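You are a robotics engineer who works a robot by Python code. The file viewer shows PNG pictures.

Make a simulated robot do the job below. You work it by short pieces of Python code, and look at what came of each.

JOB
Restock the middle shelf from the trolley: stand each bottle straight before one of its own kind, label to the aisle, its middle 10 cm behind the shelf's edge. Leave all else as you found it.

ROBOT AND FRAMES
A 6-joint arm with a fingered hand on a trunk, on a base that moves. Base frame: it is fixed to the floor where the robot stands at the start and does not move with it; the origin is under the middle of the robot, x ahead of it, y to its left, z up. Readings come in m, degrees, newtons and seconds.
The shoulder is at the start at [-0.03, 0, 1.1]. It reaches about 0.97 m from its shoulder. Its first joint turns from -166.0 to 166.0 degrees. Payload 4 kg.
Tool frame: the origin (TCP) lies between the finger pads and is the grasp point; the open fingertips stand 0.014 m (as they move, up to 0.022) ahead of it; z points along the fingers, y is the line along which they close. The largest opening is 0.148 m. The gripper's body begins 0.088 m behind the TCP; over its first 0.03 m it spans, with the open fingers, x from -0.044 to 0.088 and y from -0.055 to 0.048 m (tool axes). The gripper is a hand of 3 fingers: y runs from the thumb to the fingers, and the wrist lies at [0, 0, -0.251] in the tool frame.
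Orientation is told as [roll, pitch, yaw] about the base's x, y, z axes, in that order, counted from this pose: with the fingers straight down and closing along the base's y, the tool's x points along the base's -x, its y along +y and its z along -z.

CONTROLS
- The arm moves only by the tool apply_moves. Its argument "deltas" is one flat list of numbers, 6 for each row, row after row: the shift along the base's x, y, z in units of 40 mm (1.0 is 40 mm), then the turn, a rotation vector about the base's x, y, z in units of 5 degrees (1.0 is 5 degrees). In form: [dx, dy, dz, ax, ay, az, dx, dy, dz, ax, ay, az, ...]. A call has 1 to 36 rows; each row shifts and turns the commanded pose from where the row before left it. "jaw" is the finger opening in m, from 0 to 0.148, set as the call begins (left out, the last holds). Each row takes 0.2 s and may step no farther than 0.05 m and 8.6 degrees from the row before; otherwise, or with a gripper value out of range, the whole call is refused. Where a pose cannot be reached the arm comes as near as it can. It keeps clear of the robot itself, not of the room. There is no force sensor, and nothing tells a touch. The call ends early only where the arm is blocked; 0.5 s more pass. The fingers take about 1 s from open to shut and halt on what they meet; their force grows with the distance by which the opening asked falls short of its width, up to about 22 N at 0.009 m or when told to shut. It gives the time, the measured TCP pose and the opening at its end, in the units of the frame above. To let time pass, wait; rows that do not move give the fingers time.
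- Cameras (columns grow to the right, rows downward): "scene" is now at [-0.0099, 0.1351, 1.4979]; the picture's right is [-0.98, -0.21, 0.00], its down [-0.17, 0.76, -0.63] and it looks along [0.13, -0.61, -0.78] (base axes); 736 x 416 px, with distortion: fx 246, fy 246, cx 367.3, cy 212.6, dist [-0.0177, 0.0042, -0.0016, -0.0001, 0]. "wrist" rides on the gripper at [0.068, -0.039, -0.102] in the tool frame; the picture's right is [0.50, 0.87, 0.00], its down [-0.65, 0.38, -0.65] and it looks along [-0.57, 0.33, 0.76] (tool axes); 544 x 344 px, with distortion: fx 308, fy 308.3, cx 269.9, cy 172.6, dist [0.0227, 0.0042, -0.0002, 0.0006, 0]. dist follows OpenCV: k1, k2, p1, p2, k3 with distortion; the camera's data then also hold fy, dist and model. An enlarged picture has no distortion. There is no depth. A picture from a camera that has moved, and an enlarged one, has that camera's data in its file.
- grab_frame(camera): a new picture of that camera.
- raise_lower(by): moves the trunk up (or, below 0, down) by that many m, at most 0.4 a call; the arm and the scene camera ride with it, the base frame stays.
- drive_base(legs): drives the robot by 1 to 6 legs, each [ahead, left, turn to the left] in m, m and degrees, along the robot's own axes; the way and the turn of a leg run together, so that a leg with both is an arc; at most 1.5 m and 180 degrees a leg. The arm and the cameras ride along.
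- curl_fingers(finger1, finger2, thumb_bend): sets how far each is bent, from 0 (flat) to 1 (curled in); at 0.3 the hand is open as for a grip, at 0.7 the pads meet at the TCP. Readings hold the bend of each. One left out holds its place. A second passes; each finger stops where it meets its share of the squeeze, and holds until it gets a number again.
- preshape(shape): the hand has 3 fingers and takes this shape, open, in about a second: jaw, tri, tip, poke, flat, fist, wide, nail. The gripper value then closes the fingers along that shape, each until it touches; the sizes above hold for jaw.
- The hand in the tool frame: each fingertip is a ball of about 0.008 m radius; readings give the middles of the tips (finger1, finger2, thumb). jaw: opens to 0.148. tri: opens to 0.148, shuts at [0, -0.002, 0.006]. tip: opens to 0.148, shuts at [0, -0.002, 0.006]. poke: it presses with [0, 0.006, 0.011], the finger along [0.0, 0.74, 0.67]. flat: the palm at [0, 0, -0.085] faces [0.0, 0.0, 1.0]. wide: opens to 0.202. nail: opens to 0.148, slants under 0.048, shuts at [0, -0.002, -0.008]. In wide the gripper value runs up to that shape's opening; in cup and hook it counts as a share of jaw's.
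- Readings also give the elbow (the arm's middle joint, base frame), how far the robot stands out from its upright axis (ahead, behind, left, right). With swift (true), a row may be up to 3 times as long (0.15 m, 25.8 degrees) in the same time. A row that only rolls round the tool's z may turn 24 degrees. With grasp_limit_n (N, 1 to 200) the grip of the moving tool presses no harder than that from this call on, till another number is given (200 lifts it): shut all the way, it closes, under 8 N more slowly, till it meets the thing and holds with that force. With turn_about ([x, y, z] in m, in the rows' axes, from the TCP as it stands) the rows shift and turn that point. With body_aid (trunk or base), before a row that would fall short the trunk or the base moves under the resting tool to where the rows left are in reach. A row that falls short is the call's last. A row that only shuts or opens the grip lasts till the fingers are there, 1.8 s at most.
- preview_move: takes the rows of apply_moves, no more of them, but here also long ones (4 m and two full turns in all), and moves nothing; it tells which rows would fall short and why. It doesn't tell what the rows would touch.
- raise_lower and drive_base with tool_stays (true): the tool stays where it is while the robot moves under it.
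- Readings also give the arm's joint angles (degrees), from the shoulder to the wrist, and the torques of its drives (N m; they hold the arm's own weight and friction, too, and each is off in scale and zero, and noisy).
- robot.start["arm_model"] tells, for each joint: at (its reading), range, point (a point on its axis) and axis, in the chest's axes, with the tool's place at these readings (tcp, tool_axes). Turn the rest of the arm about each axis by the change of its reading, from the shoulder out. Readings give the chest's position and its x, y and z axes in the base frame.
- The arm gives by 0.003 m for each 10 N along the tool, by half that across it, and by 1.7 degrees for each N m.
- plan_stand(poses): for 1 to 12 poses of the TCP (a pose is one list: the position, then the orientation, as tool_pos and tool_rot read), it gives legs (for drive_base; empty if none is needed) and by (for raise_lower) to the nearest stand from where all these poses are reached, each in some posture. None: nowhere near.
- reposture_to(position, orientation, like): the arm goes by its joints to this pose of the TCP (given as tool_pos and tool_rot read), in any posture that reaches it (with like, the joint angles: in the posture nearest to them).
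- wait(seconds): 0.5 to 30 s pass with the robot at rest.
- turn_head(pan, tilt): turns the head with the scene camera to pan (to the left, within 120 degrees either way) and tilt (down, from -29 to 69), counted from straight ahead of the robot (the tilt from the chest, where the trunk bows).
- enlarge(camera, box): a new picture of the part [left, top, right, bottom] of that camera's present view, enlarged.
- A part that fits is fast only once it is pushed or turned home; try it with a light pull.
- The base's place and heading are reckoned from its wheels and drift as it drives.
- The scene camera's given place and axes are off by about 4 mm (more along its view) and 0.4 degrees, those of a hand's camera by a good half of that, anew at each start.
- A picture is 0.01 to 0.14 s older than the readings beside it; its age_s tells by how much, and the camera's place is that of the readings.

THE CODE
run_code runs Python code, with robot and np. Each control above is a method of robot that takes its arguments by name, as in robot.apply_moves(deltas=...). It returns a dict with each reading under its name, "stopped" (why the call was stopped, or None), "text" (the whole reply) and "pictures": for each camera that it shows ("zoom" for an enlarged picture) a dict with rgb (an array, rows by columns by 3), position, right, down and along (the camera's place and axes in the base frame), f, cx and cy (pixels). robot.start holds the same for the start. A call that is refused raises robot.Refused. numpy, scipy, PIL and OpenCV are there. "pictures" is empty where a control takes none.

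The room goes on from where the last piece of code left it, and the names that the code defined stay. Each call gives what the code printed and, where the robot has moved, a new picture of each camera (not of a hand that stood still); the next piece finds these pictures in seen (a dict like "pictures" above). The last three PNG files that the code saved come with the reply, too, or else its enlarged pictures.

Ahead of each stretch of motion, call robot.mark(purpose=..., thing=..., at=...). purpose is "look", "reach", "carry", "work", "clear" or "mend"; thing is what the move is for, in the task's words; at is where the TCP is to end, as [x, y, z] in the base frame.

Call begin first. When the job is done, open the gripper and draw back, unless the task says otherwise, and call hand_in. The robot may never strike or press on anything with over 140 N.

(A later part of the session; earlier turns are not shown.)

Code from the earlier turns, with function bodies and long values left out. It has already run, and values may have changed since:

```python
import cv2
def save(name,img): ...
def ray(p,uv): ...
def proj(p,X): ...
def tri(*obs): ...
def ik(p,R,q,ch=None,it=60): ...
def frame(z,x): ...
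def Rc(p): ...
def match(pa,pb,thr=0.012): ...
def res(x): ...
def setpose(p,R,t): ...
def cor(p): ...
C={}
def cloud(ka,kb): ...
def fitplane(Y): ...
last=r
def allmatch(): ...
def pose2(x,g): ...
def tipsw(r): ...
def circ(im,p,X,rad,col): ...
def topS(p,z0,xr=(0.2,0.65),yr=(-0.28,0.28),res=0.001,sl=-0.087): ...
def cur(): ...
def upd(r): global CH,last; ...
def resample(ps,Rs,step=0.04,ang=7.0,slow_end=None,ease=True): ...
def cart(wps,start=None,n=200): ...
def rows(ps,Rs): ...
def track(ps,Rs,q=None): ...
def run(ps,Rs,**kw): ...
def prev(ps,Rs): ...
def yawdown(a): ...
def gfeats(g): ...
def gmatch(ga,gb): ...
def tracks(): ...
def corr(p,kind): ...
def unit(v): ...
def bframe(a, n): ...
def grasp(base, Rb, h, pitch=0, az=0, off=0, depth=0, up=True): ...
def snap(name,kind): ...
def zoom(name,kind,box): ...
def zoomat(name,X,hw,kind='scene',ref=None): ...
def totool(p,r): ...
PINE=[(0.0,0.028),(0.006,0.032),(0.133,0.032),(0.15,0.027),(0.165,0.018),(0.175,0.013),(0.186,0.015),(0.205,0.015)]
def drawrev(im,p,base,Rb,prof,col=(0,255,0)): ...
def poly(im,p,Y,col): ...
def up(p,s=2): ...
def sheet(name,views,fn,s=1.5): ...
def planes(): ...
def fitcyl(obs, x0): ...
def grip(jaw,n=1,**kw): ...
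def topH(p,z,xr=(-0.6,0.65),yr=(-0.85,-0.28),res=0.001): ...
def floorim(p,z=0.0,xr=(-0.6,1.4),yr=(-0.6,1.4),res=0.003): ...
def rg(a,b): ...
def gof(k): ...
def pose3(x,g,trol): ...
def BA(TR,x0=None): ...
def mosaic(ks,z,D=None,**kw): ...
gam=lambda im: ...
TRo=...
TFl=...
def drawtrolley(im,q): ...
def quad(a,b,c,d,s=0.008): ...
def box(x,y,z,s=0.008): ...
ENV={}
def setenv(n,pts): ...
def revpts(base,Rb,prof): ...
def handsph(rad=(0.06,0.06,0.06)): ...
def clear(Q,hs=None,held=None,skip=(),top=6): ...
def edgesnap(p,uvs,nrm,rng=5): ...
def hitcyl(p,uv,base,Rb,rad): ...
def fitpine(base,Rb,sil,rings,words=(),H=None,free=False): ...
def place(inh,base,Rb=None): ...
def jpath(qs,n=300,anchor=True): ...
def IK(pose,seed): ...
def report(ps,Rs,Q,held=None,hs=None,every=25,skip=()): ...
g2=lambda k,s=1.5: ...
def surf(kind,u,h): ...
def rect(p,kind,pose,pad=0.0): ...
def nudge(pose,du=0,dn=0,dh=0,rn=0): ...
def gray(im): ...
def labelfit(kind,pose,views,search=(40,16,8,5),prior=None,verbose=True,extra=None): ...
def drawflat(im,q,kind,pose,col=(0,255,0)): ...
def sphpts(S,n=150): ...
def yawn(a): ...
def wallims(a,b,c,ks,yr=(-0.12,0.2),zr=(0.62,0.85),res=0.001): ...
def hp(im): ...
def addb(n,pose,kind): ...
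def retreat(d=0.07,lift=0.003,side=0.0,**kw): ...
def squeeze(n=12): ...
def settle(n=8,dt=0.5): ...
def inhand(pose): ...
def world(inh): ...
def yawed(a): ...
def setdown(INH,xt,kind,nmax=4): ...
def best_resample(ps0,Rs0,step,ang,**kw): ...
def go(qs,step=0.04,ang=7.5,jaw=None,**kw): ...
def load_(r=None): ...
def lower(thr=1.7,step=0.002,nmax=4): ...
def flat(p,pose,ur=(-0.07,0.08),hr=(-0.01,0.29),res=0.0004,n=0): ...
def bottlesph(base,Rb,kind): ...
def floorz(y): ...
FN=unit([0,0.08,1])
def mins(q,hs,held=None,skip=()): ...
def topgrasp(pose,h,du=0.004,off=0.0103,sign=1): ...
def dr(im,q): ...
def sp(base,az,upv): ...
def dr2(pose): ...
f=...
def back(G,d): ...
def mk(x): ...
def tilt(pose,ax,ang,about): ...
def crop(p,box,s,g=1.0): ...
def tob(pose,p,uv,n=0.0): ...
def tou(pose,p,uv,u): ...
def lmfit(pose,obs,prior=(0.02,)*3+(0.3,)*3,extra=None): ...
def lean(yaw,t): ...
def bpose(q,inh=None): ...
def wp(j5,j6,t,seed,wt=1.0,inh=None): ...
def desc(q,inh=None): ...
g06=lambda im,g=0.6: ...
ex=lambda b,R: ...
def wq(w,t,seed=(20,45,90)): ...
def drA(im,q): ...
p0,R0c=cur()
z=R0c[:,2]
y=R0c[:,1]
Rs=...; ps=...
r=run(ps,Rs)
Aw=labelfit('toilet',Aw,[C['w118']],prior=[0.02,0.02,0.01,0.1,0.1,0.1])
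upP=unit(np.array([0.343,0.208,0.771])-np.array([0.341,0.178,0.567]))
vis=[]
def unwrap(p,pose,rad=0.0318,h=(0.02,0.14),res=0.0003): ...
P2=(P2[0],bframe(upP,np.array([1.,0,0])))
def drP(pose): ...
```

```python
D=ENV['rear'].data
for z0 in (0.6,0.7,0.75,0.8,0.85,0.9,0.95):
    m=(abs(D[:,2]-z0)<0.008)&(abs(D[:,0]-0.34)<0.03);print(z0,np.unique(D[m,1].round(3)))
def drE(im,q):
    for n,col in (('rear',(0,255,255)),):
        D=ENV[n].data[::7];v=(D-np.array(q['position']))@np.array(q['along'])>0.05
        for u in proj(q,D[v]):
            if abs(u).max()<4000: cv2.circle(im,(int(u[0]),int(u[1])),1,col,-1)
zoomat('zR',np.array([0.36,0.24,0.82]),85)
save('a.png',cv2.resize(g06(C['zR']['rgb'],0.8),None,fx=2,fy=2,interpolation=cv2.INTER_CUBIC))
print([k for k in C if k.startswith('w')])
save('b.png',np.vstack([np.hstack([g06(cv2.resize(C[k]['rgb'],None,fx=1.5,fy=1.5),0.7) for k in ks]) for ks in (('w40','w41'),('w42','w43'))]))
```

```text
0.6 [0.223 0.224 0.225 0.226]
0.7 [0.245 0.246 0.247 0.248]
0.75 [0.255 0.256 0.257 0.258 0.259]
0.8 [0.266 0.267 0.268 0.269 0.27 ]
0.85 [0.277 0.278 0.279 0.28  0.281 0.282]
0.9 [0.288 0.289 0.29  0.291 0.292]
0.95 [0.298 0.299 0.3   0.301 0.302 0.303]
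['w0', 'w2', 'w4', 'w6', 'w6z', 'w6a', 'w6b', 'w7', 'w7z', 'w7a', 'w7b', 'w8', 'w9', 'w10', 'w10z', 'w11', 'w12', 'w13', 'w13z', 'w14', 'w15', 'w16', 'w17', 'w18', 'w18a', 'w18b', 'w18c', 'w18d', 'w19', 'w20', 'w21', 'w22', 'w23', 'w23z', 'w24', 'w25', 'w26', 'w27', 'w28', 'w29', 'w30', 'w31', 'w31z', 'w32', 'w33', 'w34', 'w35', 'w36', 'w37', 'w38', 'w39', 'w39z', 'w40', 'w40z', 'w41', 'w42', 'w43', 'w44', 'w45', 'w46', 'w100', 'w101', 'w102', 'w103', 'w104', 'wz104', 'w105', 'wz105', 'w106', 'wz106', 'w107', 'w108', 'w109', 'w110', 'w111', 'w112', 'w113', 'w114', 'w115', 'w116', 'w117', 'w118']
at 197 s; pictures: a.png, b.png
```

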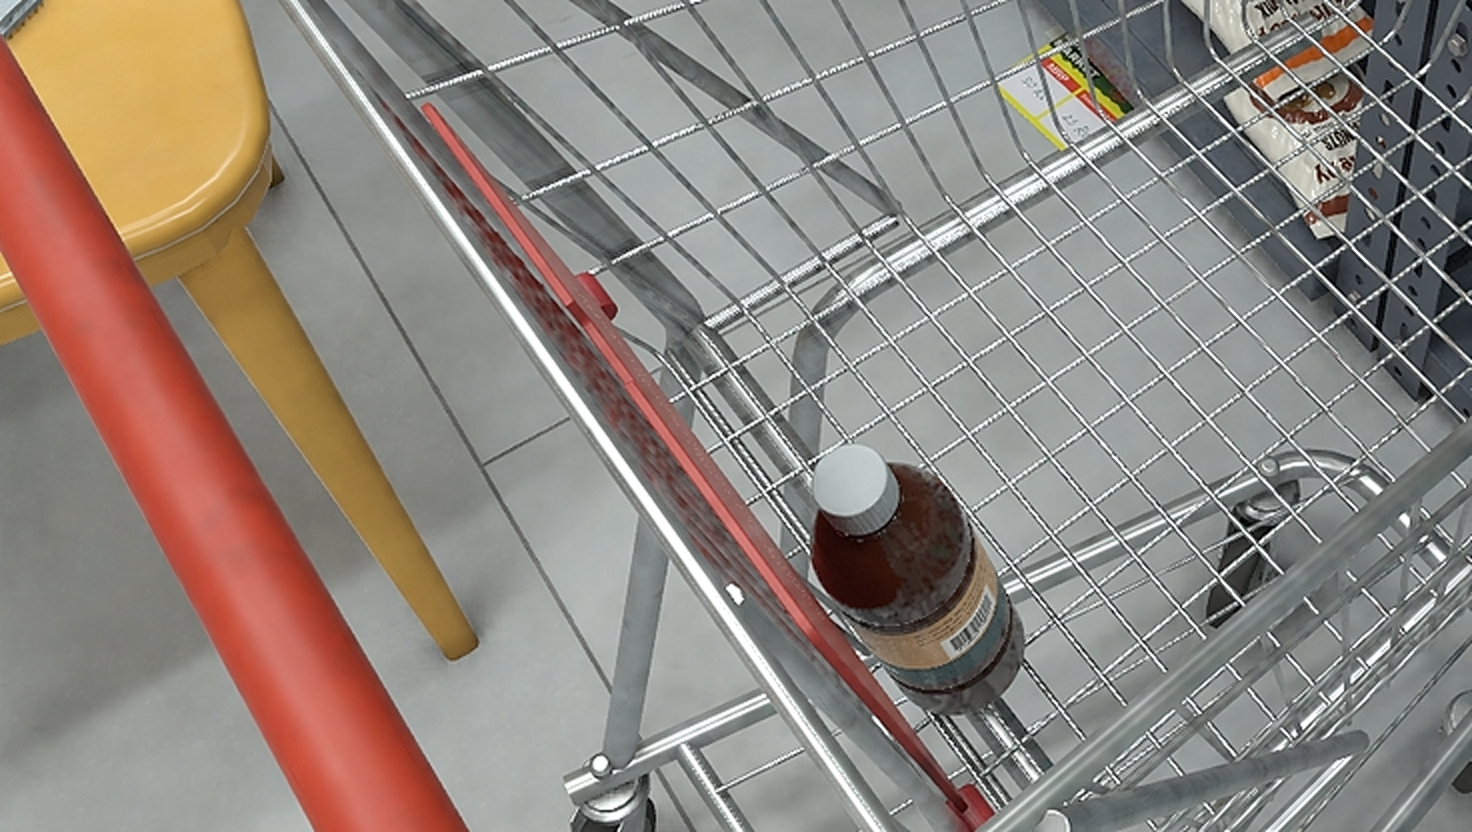

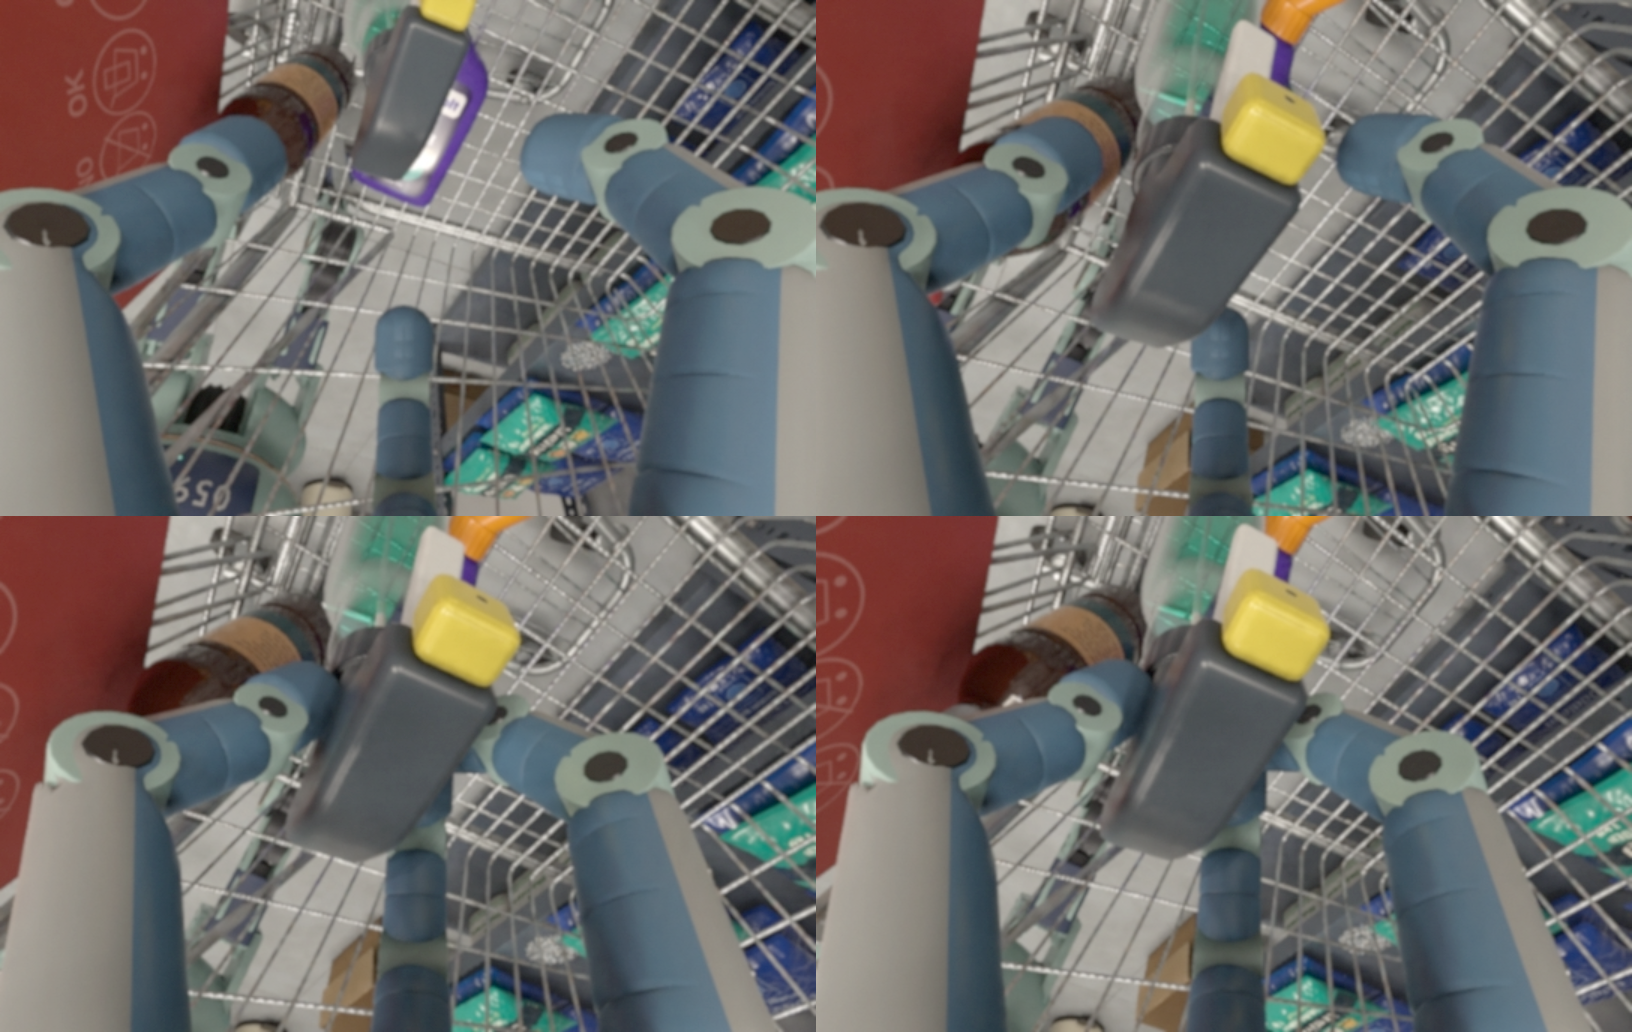

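```python
def plane(p,a,b):
    o,d1=ray(p,a);_,d2=ray(p,b);n=unit(np.cross(d1,d2));return n,n@o
def at_x(pls,x):
    A=np.array([n[1:] for n,c in pls]);b=np.array([c-n[0]*x for n,c in pls]);s=np.linalg.lstsq(A,b,rcond=None)[0];return np.r_[x,s],A@s-b
p1=plane(C['w40'],(230/1.5,0),(220/1.5,110/1.5));p2=plane(C['w41'],(168/1.5,0),(142/1.5,145/1.5));p3=plane(C['zR'],(612/2,330/2),(960/2,790/2))
for x in (0.3,0.4,0.5): print(at_x([p1,p2],x),at_x([p1,p2,p3],x))
print(C['zR']['position'],C['w40']['position'],C['w41']['position'])
for nm,uv in [('topfar',(428,103)),('topnear',(810,625)),('lownear',(962,805)),('hingefar',(600,295)),('bar1',(330,50)),('bar2',(850,790))]:
    o,d=ray(C['zR'],(uv[0]/2,uv[1]/2));print(nm,[(o+d*(z_-o[2])/d[2]).round(3) for z_ in (0.7,0.75,0.8,0.9,0.95,1.0)])
save('a.png',np.hstack([g06(C[k]['rgb'],0.8) for k in ('z2','z14')]))
save('b.png',np.hstack([g06(C[k]['rgb'],0.8) for k in ('z0a','z6')]))
print([ (k,np.round(C[k]['position'],3)) for k in ('z2','z14','z0a','z6')])
```

```text
(array([0.3  , 0.229, 0.695]), array([0., 0.])) (array([0.3  , 0.231, 0.69 ]), array([ 0., -0., -0.]))
(array([0.4  , 0.237, 0.684]), array([-0., -0.])) (array([0.4  , 0.236, 0.687]), array([-0.,  0.,  0.]))
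(array([0.5  , 0.245, 0.673]), array([-0.,  0.])) (array([0.5  , 0.242, 0.685]), array([-0.001,  0.001,  0.   ]))
[-0.048  0.353  1.493] [0.522 0.164 1.007] [0.521 0.158 0.915]
topfar [array([0.675, 0.259, 0.7  ]), array([0.63 , 0.265, 0.75 ]), array([0.584, 0.271, 0.8  ]), array([0.493, 0.283, 0.9  ]), array([0.447, 0.289, 0.95 ]), array([0.402, 0.294, 1.   ])]
topnear [array([0.332, 0.242, 0.7  ]), array([0.308, 0.249, 0.75 ]), array([0.284, 0.256, 0.8  ]), array([0.236, 0.27 , 0.9  ]), array([0.212, 0.277, 0.95 ]), array([0.188, 0.284, 1.   ])]
lownear [array([0.234, 0.231, 0.7  ]), array([0.216, 0.239, 0.75 ]), array([0.198, 0.247, 0.8  ]), array([0.163, 0.262, 0.9  ]), array([0.145, 0.27 , 0.95 ]), array([0.127, 0.277, 1.   ])]
hingefar [array([0.526, 0.24 , 0.7  ]), array([0.49 , 0.248, 0.75 ]), array([0.454, 0.255, 0.8  ]), array([0.382, 0.269, 0.9  ]), array([0.345, 0.276, 0.95 ]), array([0.309, 0.283, 1.   ])]
bar1 [array([0.735, 0.285, 0.7  ]), array([0.685, 0.289, 0.75 ]), array([0.636, 0.294, 0.8  ]), array([0.537, 0.302, 0.9  ]), array([0.488, 0.306, 0.95 ]), array([0.439, 0.311, 1.   ])]
bar2 [array([0.263, 0.264, 0.7  ]), array([0.244, 0.269, 0.75 ]), array([0.224, 0.275, 0.8  ]), array([0.185, 0.286, 0.9  ]), array([0.165, 0.292, 0.95 ]), array([0.146, 0.297, 1.   ])]
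[('z2', array([-0.008,  0.174,  1.495])), ('z14', array([-0.023,  0.361,  1.474])), ('z0a', array([-0.008,  0.174,  1.495])), ('z6', array([0.042, 0.229, 1.486]))]
at 197 s; pictures: a.png, b.png
```

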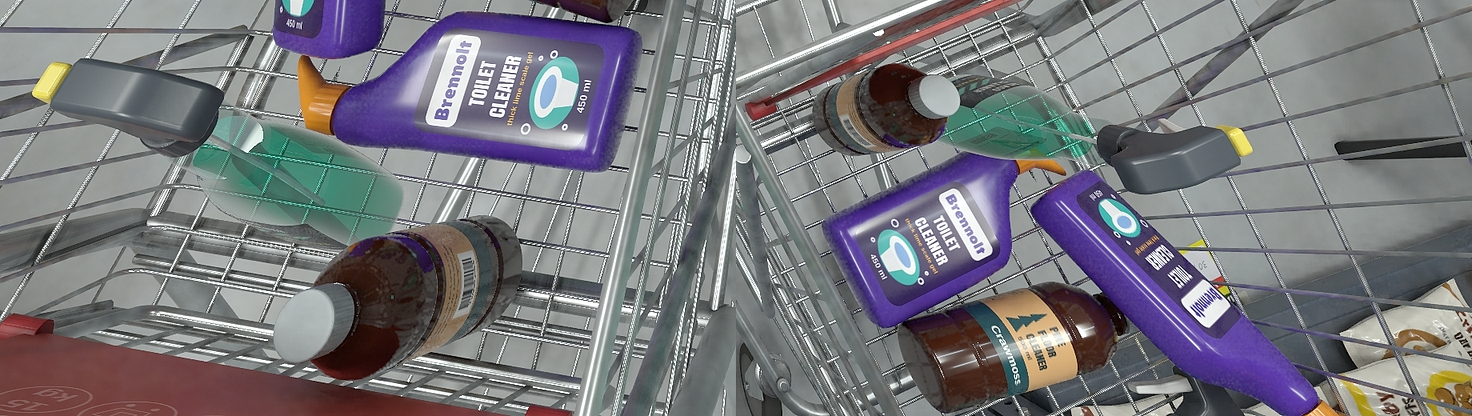

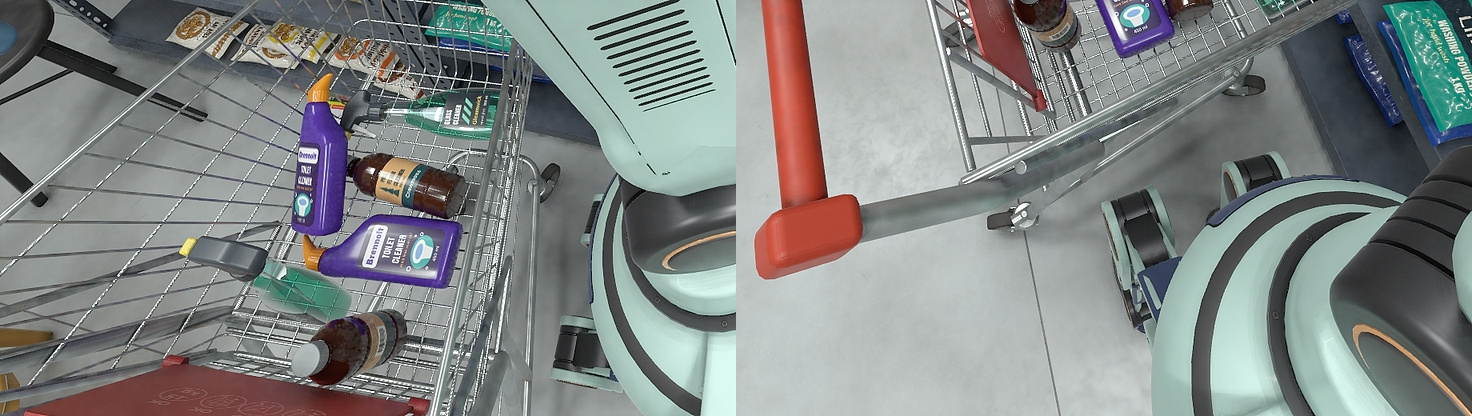

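```python
xx,zz_=np.meshgrid(np.arange(0.23,0.53,0.005),np.arange(0.685,0.90,0.005))
setenv('flap',np.c_[xx.ravel(),(0.232+0.198*(zz_-0.688)+0.05*(xx-0.34)).ravel(),zz_.ravel()])
hsP=handsph((0.058,)*3)
res=[]
for x in (0.47,0.49,0.51):
  for y in (-0.06,0.0,0.05,0.10):
    for az in (170,185,200,215,230):
      for pitch in (8,14,20,26):
        B=(np.array([x,y,floorz(y)]),bframe(FN,np.array([np.cos(np.radians(az)),np.sin(np.radians(az)),0])))
        G=grasp(*B,0.086,pitch,0,0.0165,0.0105)
        q,e=ik(G[0],G[1],[20,70,0,90,-40,-60,100],it=100)
        if e>1e-3: continue
        Pq=back(grasp(*B,0.086,pitch+8,0,0.0165,0.0105),0.055);q2,e2=ik(Pq[0],Pq[1],q,it=100)
        if e2>1e-3: continue
        a=mins(q,hsP,skip=('pineS',));b=mins(q2,hsP,skip=('pineS',))
        m={k:min(a[k],b[k]) for k in a};k=min(m,key=m.get)
        res.append((pitch,-m[k],x,y,az,k,q.round(0)))
for pitch in (8,14,20,26):
    for t_ in sorted([r_ for r_ in res if r_[0]==pitch],key=lambda r_:r_[1])[:7]: print(t_[0],'%.0f'%(-t_[1]*1e3),*t_[2:])
```

```text
8 15 0.49 0.1 230 ('upper', 'near') [ 27.  90.   0.  60. -80. -78. 110.]
8 13 0.47 0.1 230 ('fore', 'near') [ 28.  88.   0.  65. -80. -79. 107.]
8 5 0.47 0.05 230 ('fore', 'near') [ 32.  91.   0.  57. -85. -80. 112.]
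8 5 0.51 0.1 215 ('fore', 'near') [ 24.  87.   0.  71. -61. -75. 101.]
8 2 0.51 0.1 230 ('upper', 'near') [ 26.  92.   0.  54. -80. -77. 114.]
8 1 0.51 0.05 215 ('fore', 'near') [ 29.  88.   0.  65. -67. -75. 105.]
8 1 0.49 0.05 230 ('upper', 'near') [ 31.  93.   0.  51. -85. -79. 116.]
14 31 0.49 0.1 230 ('fing', 'floor') [ 27.  85.   0.  65. -82. -72. 110.]
14 30 0.49 0.05 230 ('fing', 'floor') [ 31.  88.   0.  58. -87. -74. 115.]
14 26 0.47 0.1 230 ('fore', 'near') [ 28.  84.   0.  70. -81. -73. 106.]
14 20 0.47 0.05 230 ('fore', 'near') [ 32.  86.   0.  63. -87. -75. 112.]
14 19 0.51 0.1 215 ('fore', 'near') [ 24.  83.   0.  75. -62. -69. 100.]
14 18 0.51 0.1 230 ('fing', 'far') [ 26.  87.   0.  60. -82. -71. 114.]
14 16 0.51 0.05 230 ('fing', 'far') [ 30.  90.   0.  52. -87. -73. 120.]
20 32 0.49 0.1 230 ('fing', 'floor') [ 26.  81.   0.  70. -83. -66. 110.]
20 32 0.47 0.1 230 ('fing', 'floor') [ 27.  80.   0.  74. -82. -67. 107.]
20 31 0.49 0.05 230 ('fing', 'floor') [ 30.  83.   0.  63. -89. -68. 115.]
20 31 0.47 0.05 230 ('fing', 'floor') [ 31.  82.   0.  68. -88. -69. 112.]
20 31 0.49 0.0 230 ('fing', 'floor') [ 34.  87.   0.  54. -94. -71. 122.]
20 25 0.47 0.0 230 ('fore', 'near') [ 35.  85.   0.  60. -94. -71. 118.]
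20 17 0.51 0.1 215 ('fing', 'far') [ 23.  79.   0.  79. -62. -63. 101.]
26 33 0.47 0.1 230 ('fing', 'floor') [ 26.  76.   0.  78. -84. -61. 107.]
26 33 0.49 0.1 215 ('fing', 'far') [ 23.  75.   0.  86. -62. -58.  99.]
26 33 0.47 0.05 230 ('fing', 'floor') [ 30.  78.   0.  72. -90. -63. 112.]
26 32 0.47 0.0 230 ('fing', 'floor') [ 34.  81.   0.  64. -96. -65. 118.]
26 31 0.49 0.1 230 ('fing', 'far') [ 25.  78.   0.  73. -85. -60. 111.]
26 31 0.49 0.05 215 ('fore', 'near') [ 28.  76.   0.  81. -69. -59. 104.]
26 30 0.49 0.05 230 ('fing', 'far') [ 29.  80.   0.  67. -91. -62. 116.]
at 197 s; pictures: none, as the robot has not moved
```

```python
P2=(P2[0],bframe(upP,np.array([np.cos(np.radians(87)),np.sin(np.radians(87)),0])))
addb('pineS',P2,'pine')
def capgrasp(pose,h,tilt,azx):
    z=np.array([0,np.sin(np.radians(tilt)),-np.cos(np.radians(tilt))]);R=frame(z,np.array([np.cos(np.radians(azx)),np.sin(np.radians(azx)),0]))
    return pose[0]+pose[1][:,2]*h-z*0.005,R
for tl in (0,4,8):
    GC=capgrasp(P2,0.183,tl,302);qc=IK(GC,[0,47,0,100,0,35,150]);print(tl,GC[0],qc.round(0),f(mins(qc,handsph((0.036,)*3))))
GC=capgrasp(P2,0.183,5,302);qc=IK(GC,[0,47,0,100,0,35,150])
qc1=IK(back(GC,0.07),qc);qc2=IK((GC[0]+[0.005,-0.04,0.15],GC[1]),qc1);print(qc1.round(0),qc2.round(0))
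qn=np.array(last['joint angles'],float)
print(cur()[0])
qs=[qn,[98,15,0,146,-8,-68,102],[78,8,0,145,0,-55,100],[55,7,0,137,2,-32,106],[30,13,0,125,4,3,120],[10,25,0,113,7,32,140],qc2,qc1]
ps0,Rs0,Q=jpath(qs);clear(Q[:100:3],handsph((0.072,)*3));clear(Q[100::3],handsph((0.04,)*3));report(ps0,Rs0,Q,hs=handsph((0.04,)*3),every=20)
```

```text
0 [0.343 0.205 0.753] [ -3.  40.   0. 112.  -1.  19. 152.] fing-flap 5, fing-pineS 10, hand-flap 14, fing-rear 19
4 [0.343 0.204 0.753] [ -0.  40.   0. 112.  12.  20. 137.] fing-flap 9, fing-pineS 9, fing-rear 22, hand-flap 23
8 [0.343 0.204 0.753] [  2.  40.   0. 112.  24.  21. 124.] fing-pineS 8, fing-flap 12, fing-rear 25, hand-flap 33
[  1.  31.   0. 114.  11.  27. 137.] [  5.  22.   0. 112.   9.  38. 135.]
[-0.248 -0.374  1.109]
clear: fing-board 21@0, fing-toi1 48@0, fing-pine1 65@20, fing-toi2 86@0, hand-board 101@0, fing-upper 115@5
clear: fing-flap 33@66, fing-rear 47@66, fing-pineS 53@66, fing-board 59@0, hand-flap 61@66, hand-rear 65@66
clear: fing-board 38@0, fing-toi1 41@0, fing-flap 43@59, fing-rear 57@59, fing-pine1 67@11, fing-pineS 73@59
[112.  26.   0. 138. -21. -71. 105.] [-0.25  -0.375  1.109] [-0.046 -0.998 -0.047]
[ 98.  15.   0. 146.  -8. -68. 102.] [-0.153 -0.346  1.129] [-0.019 -0.998 -0.053]
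[ 87.  10.   0. 146.  -3. -62. 101.] [-0.071 -0.345  1.139] [ 0.079 -0.994 -0.078]
[ 78.   8.   0. 145.   0. -55. 100.] [ 0.002 -0.333  1.122] [ 0.184 -0.968 -0.17 ]
[ 70.   7.   0. 143.   1. -48. 101.] [ 0.071 -0.317  1.1  ] [ 0.29  -0.918 -0.271]
[ 62.   7.   0. 140.   1. -40. 103.] [ 0.136 -0.298  1.084] [ 0.381 -0.853 -0.357]
[ 55.   7.   0. 137.   2. -32. 106.] [ 0.195 -0.27   1.069] [ 0.452 -0.772 -0.447]
[ 48.   8.   0. 134.   3. -24. 109.] [ 0.245 -0.232  1.045] [ 0.494 -0.671 -0.553]
[ 42.   9.   0. 131.   3. -15. 112.] [ 0.286 -0.186  1.015] [ 0.5   -0.552 -0.667]
[ 36.  11.   0. 128.   3.  -5. 116.] [ 0.316 -0.135  0.984] [ 0.471 -0.425 -0.773]
[ 29.  13.   0. 125.   4.   4. 120.] [ 0.339 -0.079  0.957] [ 0.416 -0.3   -0.859]
[ 23.  17.   0. 121.   5.  13. 127.] [ 0.353 -0.021  0.924] [ 0.32  -0.177 -0.931]
[ 17.  22.   0. 117.   6.  22. 135.] [0.357 0.04  0.89 ] [ 0.189 -0.067 -0.98 ]
[ 11.  25.   0. 113.   7.  30. 140.] [0.351 0.099 0.872] [ 0.06   0.016 -0.998]
[  6.  22.   0. 112.   9.  38. 136.] [0.347 0.156 0.9  ] [ 0.001  0.079 -0.997]
[  1.  31.   0. 114.  11.  27. 137.] [0.343 0.198 0.823] [ 0.     0.087 -0.996]
at 197 s; pictures: none, as the robot has not moved
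```

```python
qc1=IK(back(GC,0.06),qc);qc2=IK((GC[0]+[0.003,-0.035,0.115],GC[1]),qc1)
ma=wq([4,2,119.],np.array([0.335,-0.09,0.985]));mb=wq([7,26,133.],np.array([0.352,0.07,0.915]))
qs=[qn,[98,15,0,146,-8,-68,102],[78,8,0,145,0,-55,100],[55,7,0,137,2,-32,106],ma,mb,qc2,qc1]
ps0,Rs0,Q=jpath(qs);clear(Q[:30:3],handsph((0.072,)*3));report(ps0,Rs0,Q,hs=handsph((0.04,)*3),every=30)
robot.mark(purpose="reach",thing="pine floor cleaner bottle",at=[float(v) for v in GC[0]])
r=go(qs,step=0.046,ang=8,jaw=0.058,slow_end=(0.02,0.02))
snap('w120','wrist');zoomat('zP3',np.array([0.342,0.2,0.74]),45)
sheet('a.png',[C['w120'],C['zP3']],drP(P2),s=1.5)
```

```text
clear: fing-board 21@0, fing-toi1 48@0, fing-pine1 67@9, fing-toi2 86@0, hand-board 101@0, fing-upper 115@5
clear: fing-board 38@0, fing-flap 40@59, fing-toi1 41@0, fing-rear 54@59, fing-pineS 57@59, fing-pine1 66@11
[112.  26.   0. 138. -21. -71. 105.] [-0.25  -0.375  1.109] [-0.046 -0.998 -0.047]
[ 93.  13.   0. 146.  -5. -66. 101.] [-0.114 -0.347  1.137] [ 0.026 -0.998 -0.055]
[ 79.   8.   0. 145.  -0. -56. 100.] [-0.004 -0.335  1.125] [ 0.175 -0.972 -0.16 ]
[ 67.   7.   0. 142.   1. -45. 102.] [ 0.095 -0.311  1.094] [ 0.325 -0.896 -0.302]
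[ 56.   7.   0. 138.   2. -34. 105.] [ 0.186 -0.276  1.072] [ 0.442 -0.788 -0.43 ]
[ 46.   7.   0. 133.   3. -21. 110.] [ 0.259 -0.217  1.039] [ 0.503 -0.635 -0.586]
[ 37.   9.   0. 129.   3.  -7. 115.] [ 0.312 -0.141  1.004] [ 0.494 -0.454 -0.742]
[ 27.  11.   0. 124.   4.   7. 122.] [ 0.344 -0.059  0.973] [ 0.42  -0.274 -0.865]
[ 19.  15.   0. 120.   6.  21. 130.] [0.351 0.027 0.934] [ 0.26 -0.1  -0.96]
[ 10.  21.   0. 115.   8.  31. 134.] [0.354 0.115 0.9  ] [ 0.1    0.031 -0.995]
[  1.  32.   0. 114.  12.  26. 136.] [0.343 0.199 0.813] [ 0.     0.087 -0.996]
26 in reach
err [-1.075 -0.659  1.003] [-0.222  0.286  0.53 ]
202.5 [1.0, 31.8, 0.0, 113.9, 11.4, 26.2, 136.3] planned [  1.  32.   0. 114.  12.  26. 136.] [1.45, -18.5, -0.95, -3.09, 0.07, -0.18, -0.04] [[0.0322, 0.0183, 0.0057], [-0.0325, 0.0184, 0.0063], [0.0004, -0.0371, 0.0066]]
at 202 s; pictures: scene, wrist, a.png
```

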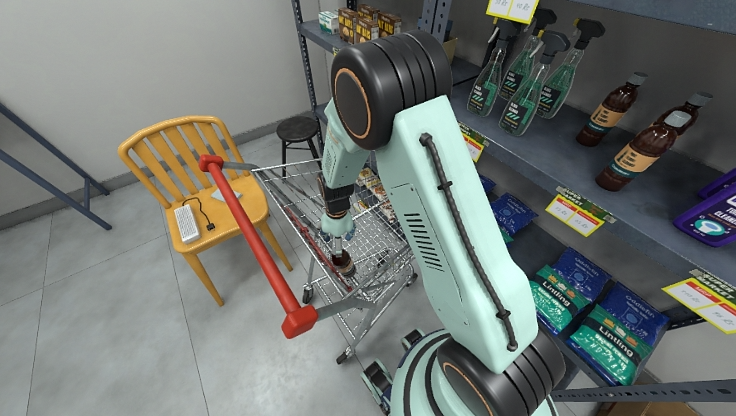

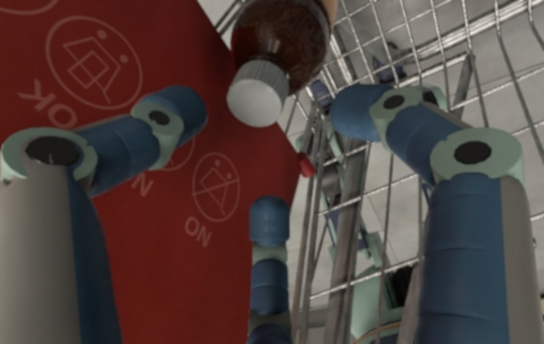

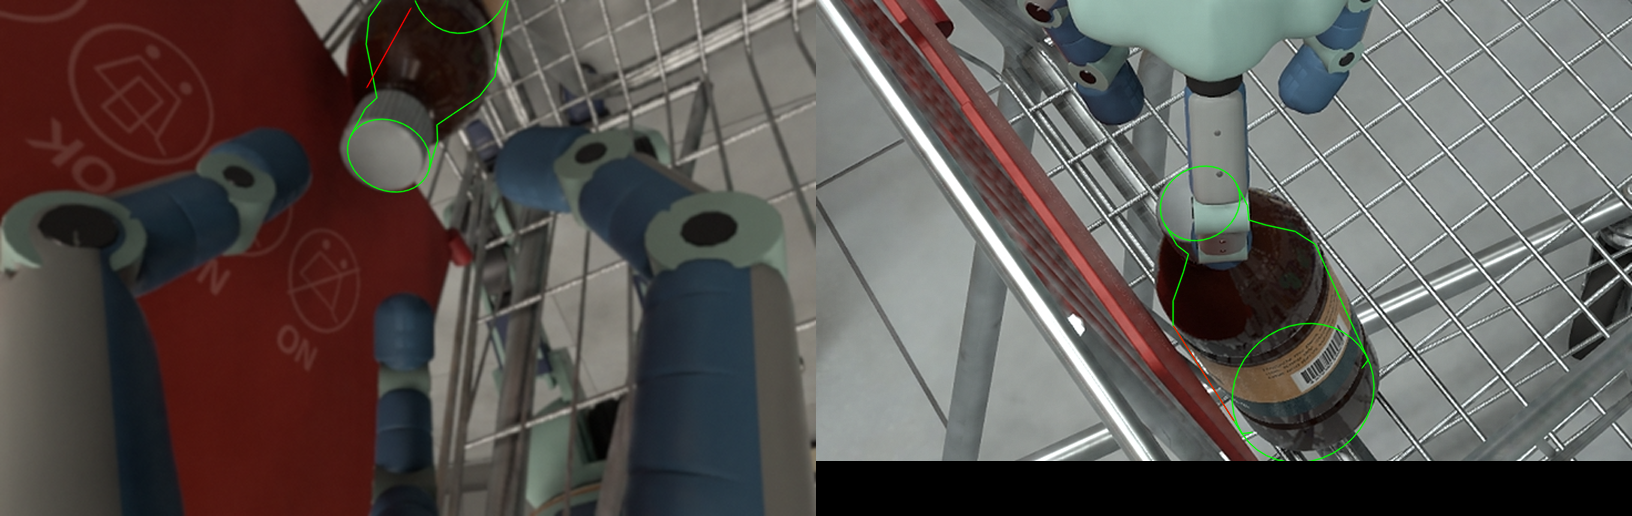

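```python
zoom('wz120','wrist',[170,0,390,140])
save('a.png',cv2.resize(g06(C['wz120']['rgb'],0.6),None,fx=2.5,fy=2.5,interpolation=cv2.INTER_CUBIC))
print('cap',tri((C['w120'],(255.5,102.5)),(C['zP'],(270.5,65))))
print('picto',tri((C['w120'],(94,63)),(C['w40'],(125/1.5,72/1.5))),tri((C['w120'],(38,97)),(C['w40'],(75/1.5,95/1.5))))
```

```text
cap (array([0.344, 0.209, 0.768]), array([0., 0.]))
picto (array([0.401, 0.255, 0.788]), array([0.001, 0.001])) (array([0.403, 0.258, 0.822]), array([0.001, 0.001]))
at 202 s; pictures: a.png
```

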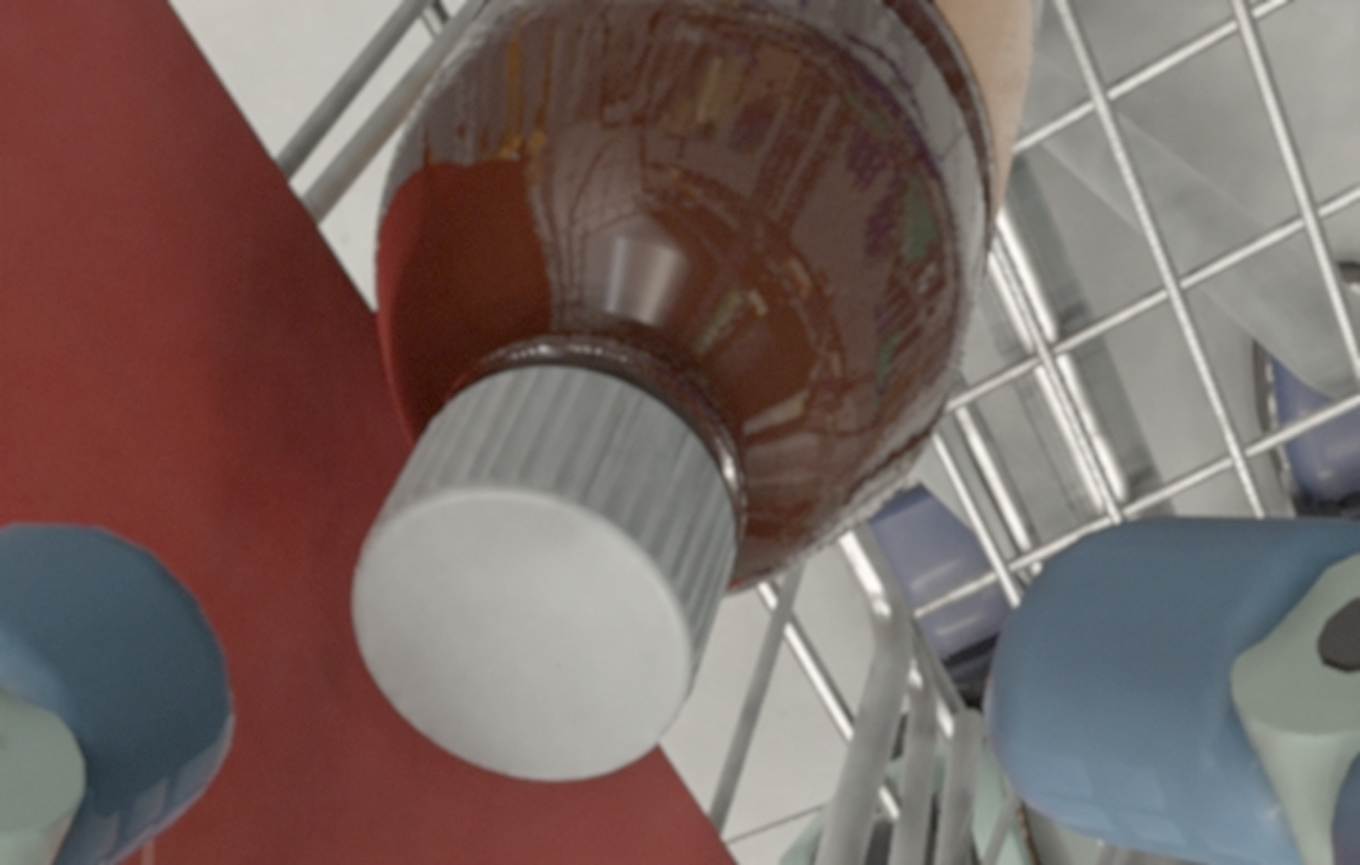

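```python
capT=np.array([0.344,0.209,0.768]);upP=unit(capT-np.array([0.341,0.178,0.566]))
P2=(capT-upP*0.205,bframe(upP,P2[1][:,1]));addb('pineS',P2,'pine')
GC=capgrasp(P2,0.181,5,302)
ps0,Rs0=cart([back(GC,0.03),GC]);Qt,E=track(ps0[::10],Rs0[::10]);clear(Qt,handsph((0.037,)*3))
ps,Rs=resample(ps0,Rs0,step=0.02,slow_end=(0.015,0.012))
r=run(ps,Rs);print(r['clock'],r['joint angles'],r['joint torques'],r['fingertips'])
snap('w121','wrist');zoomat('zP4',np.array([0.342,0.2,0.74]),45)
sheet('a.png',[C['w121'],C['zP4']],drP(P2),s=1.5)
```

```text
clear: fing-flap 9@19, fing-pineS 10@17, fing-rear 23@19, hand-flap 25@19, hand-rear 40@19, fore-rear 62@19
err [ 1.352 -1.224  0.039] [ 0.065 -0.357 -0.521]
203.9 [0.3, 40.7, 0.0, 111.9, 15.7, 18.9, 133.3] [0.93, -19.72, -0.92, -2.23, -0.01, -0.19, -0.06] [[0.0322, 0.0183, 0.0057], [-0.0325, 0.0184, 0.0063], [0.0004, -0.0371, 0.0066]]
at 204 s; pictures: scene, wrist, a.png
```

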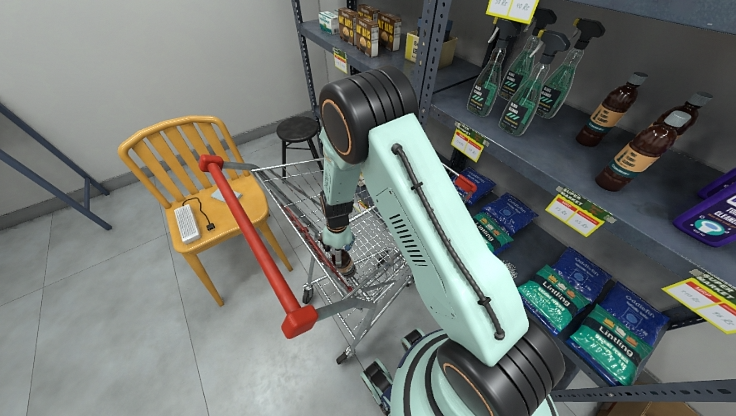

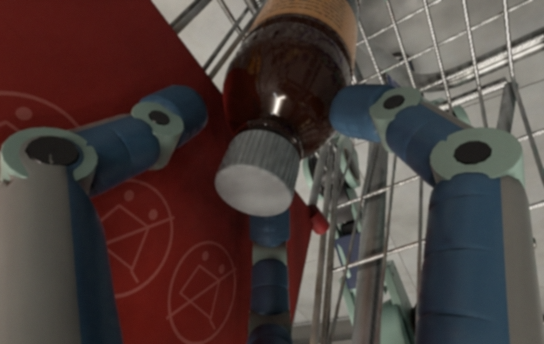

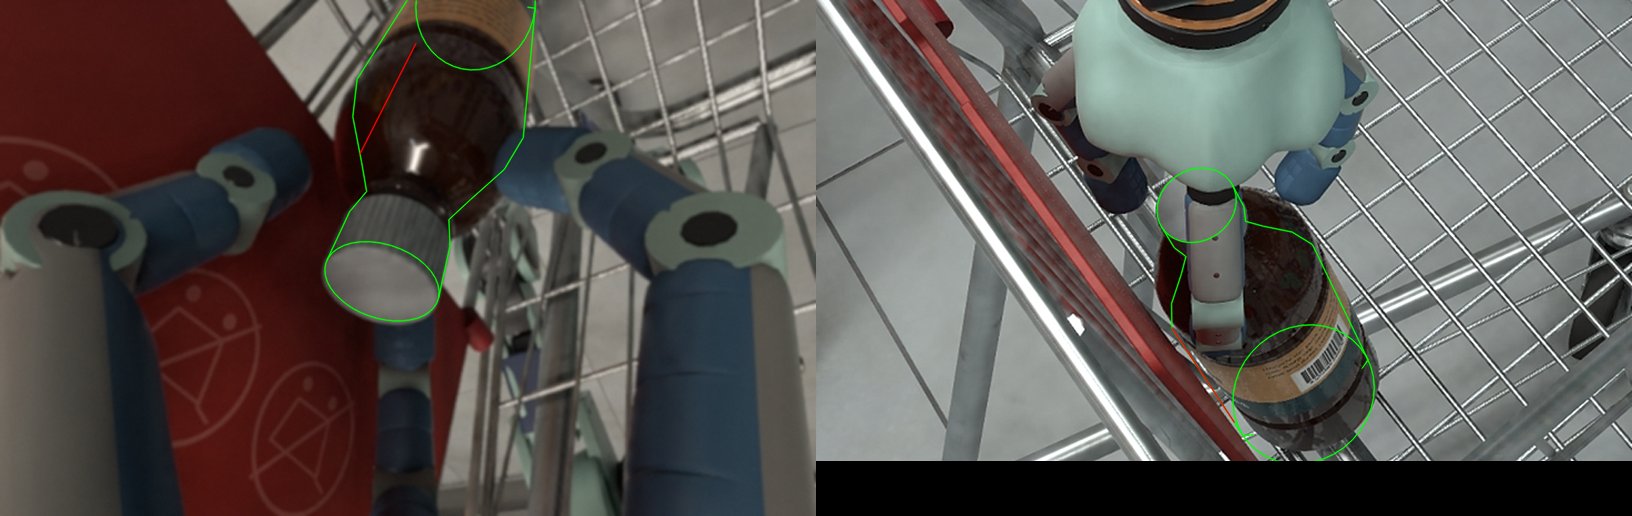

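```python
r=squeeze()
snap('w122','wrist');zoomat('zP5',np.array([0.342,0.2,0.74]),45)
sheet('a.png',[C['w122'],C['zP5']],drP(P2),s=1.5);print(r['joint torques'],r['tool_pos'])
```

```text
205.8 [[0.013, 0.009, 0.0068], [-0.0204, 0.0121, 0.0073], [-0.0003, -0.0266, 0.0067]] [0.65, 0.61, 0.61] 0.0249
206.4 [[0.0102, 0.0086, 0.0077], [-0.0204, 0.0119, 0.0055], [-0.0003, -0.0266, 0.0067]] [0.66, 0.62, 0.61] 0.0241
206.9 [[0.004, 0.0039, 0.004], [-0.012, 0.0119, 0.0036], [0.0005, -0.025, 0.0059]] [0.71, 0.66, 0.6] 0.0246
207.5 [[0.004, 0.0039, 0.004], [-0.0115, 0.0106, 0.0031], [0.0003, -0.024, 0.0067]] [0.72, 0.66, 0.61] 0.0242
[-2.15, -17.91, -0.97, -0.98, 0.59, 0.58, -0.03] [0.3453, 0.2025, 0.7483]
at 208 s; pictures: scene, wrist, a.png
```

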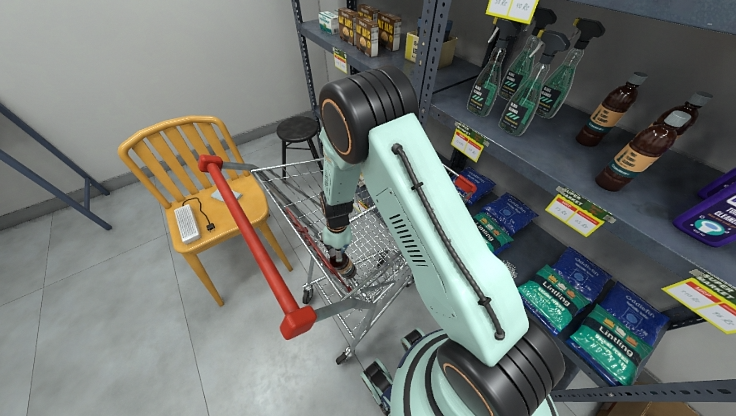

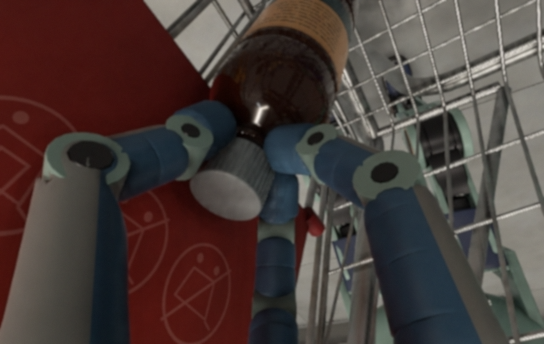

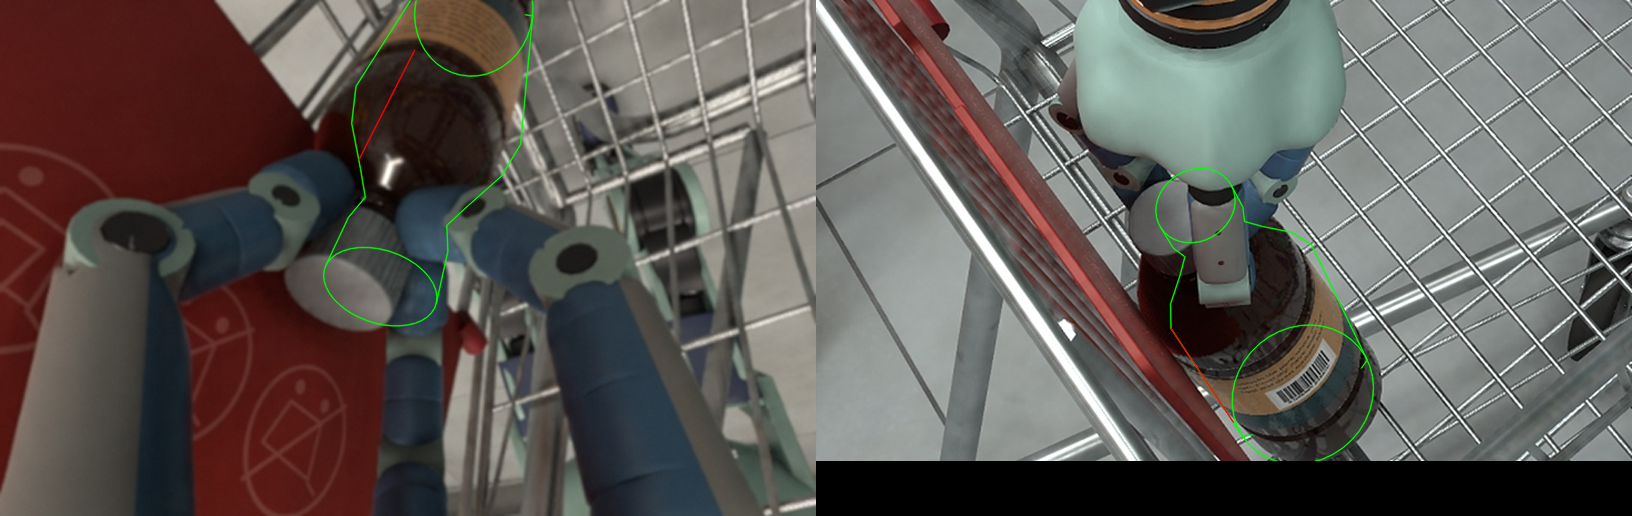

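```python
zoom('wz122','wrist',[140,50,380,250])
save('a.png',cv2.resize(g06(C['wz122']['rgb'],0.6),None,fx=2.2,fy=2.2,interpolation=cv2.INTER_CUBIC))
save('b.png',np.hstack([crop(C[k],[150,60,560,416],2,0.7) for k in ('zP4','zP5')]))
cp=tri((C['w122'],(226,194)),(C['zP5'],(315,197)));print(cp)
p0,R0c=cur();print(R0c.T@(cp[0]-p0))
zoomat('zR2',np.array([0.36,0.24,0.82]),85)
save('c.png',np.dstack([gray(C['zR']['rgb']),gray(C['zR2']['rgb']),gray(C['zR2']['rgb'])]).clip(0,255).astype(np.uint8) if gray(C['zR']['rgb']).max()>2 else np.dstack([C['zR']['rgb'][...,1],C['zR2']['rgb'][...,1],C['zR2']['rgb'][...,1]]))
```

```text
(array([0.346, 0.221, 0.766]), array([0., 0.]))
[-0.016 -0.011 -0.016]
at 208 s; pictures: a.png, b.png, c.png
```

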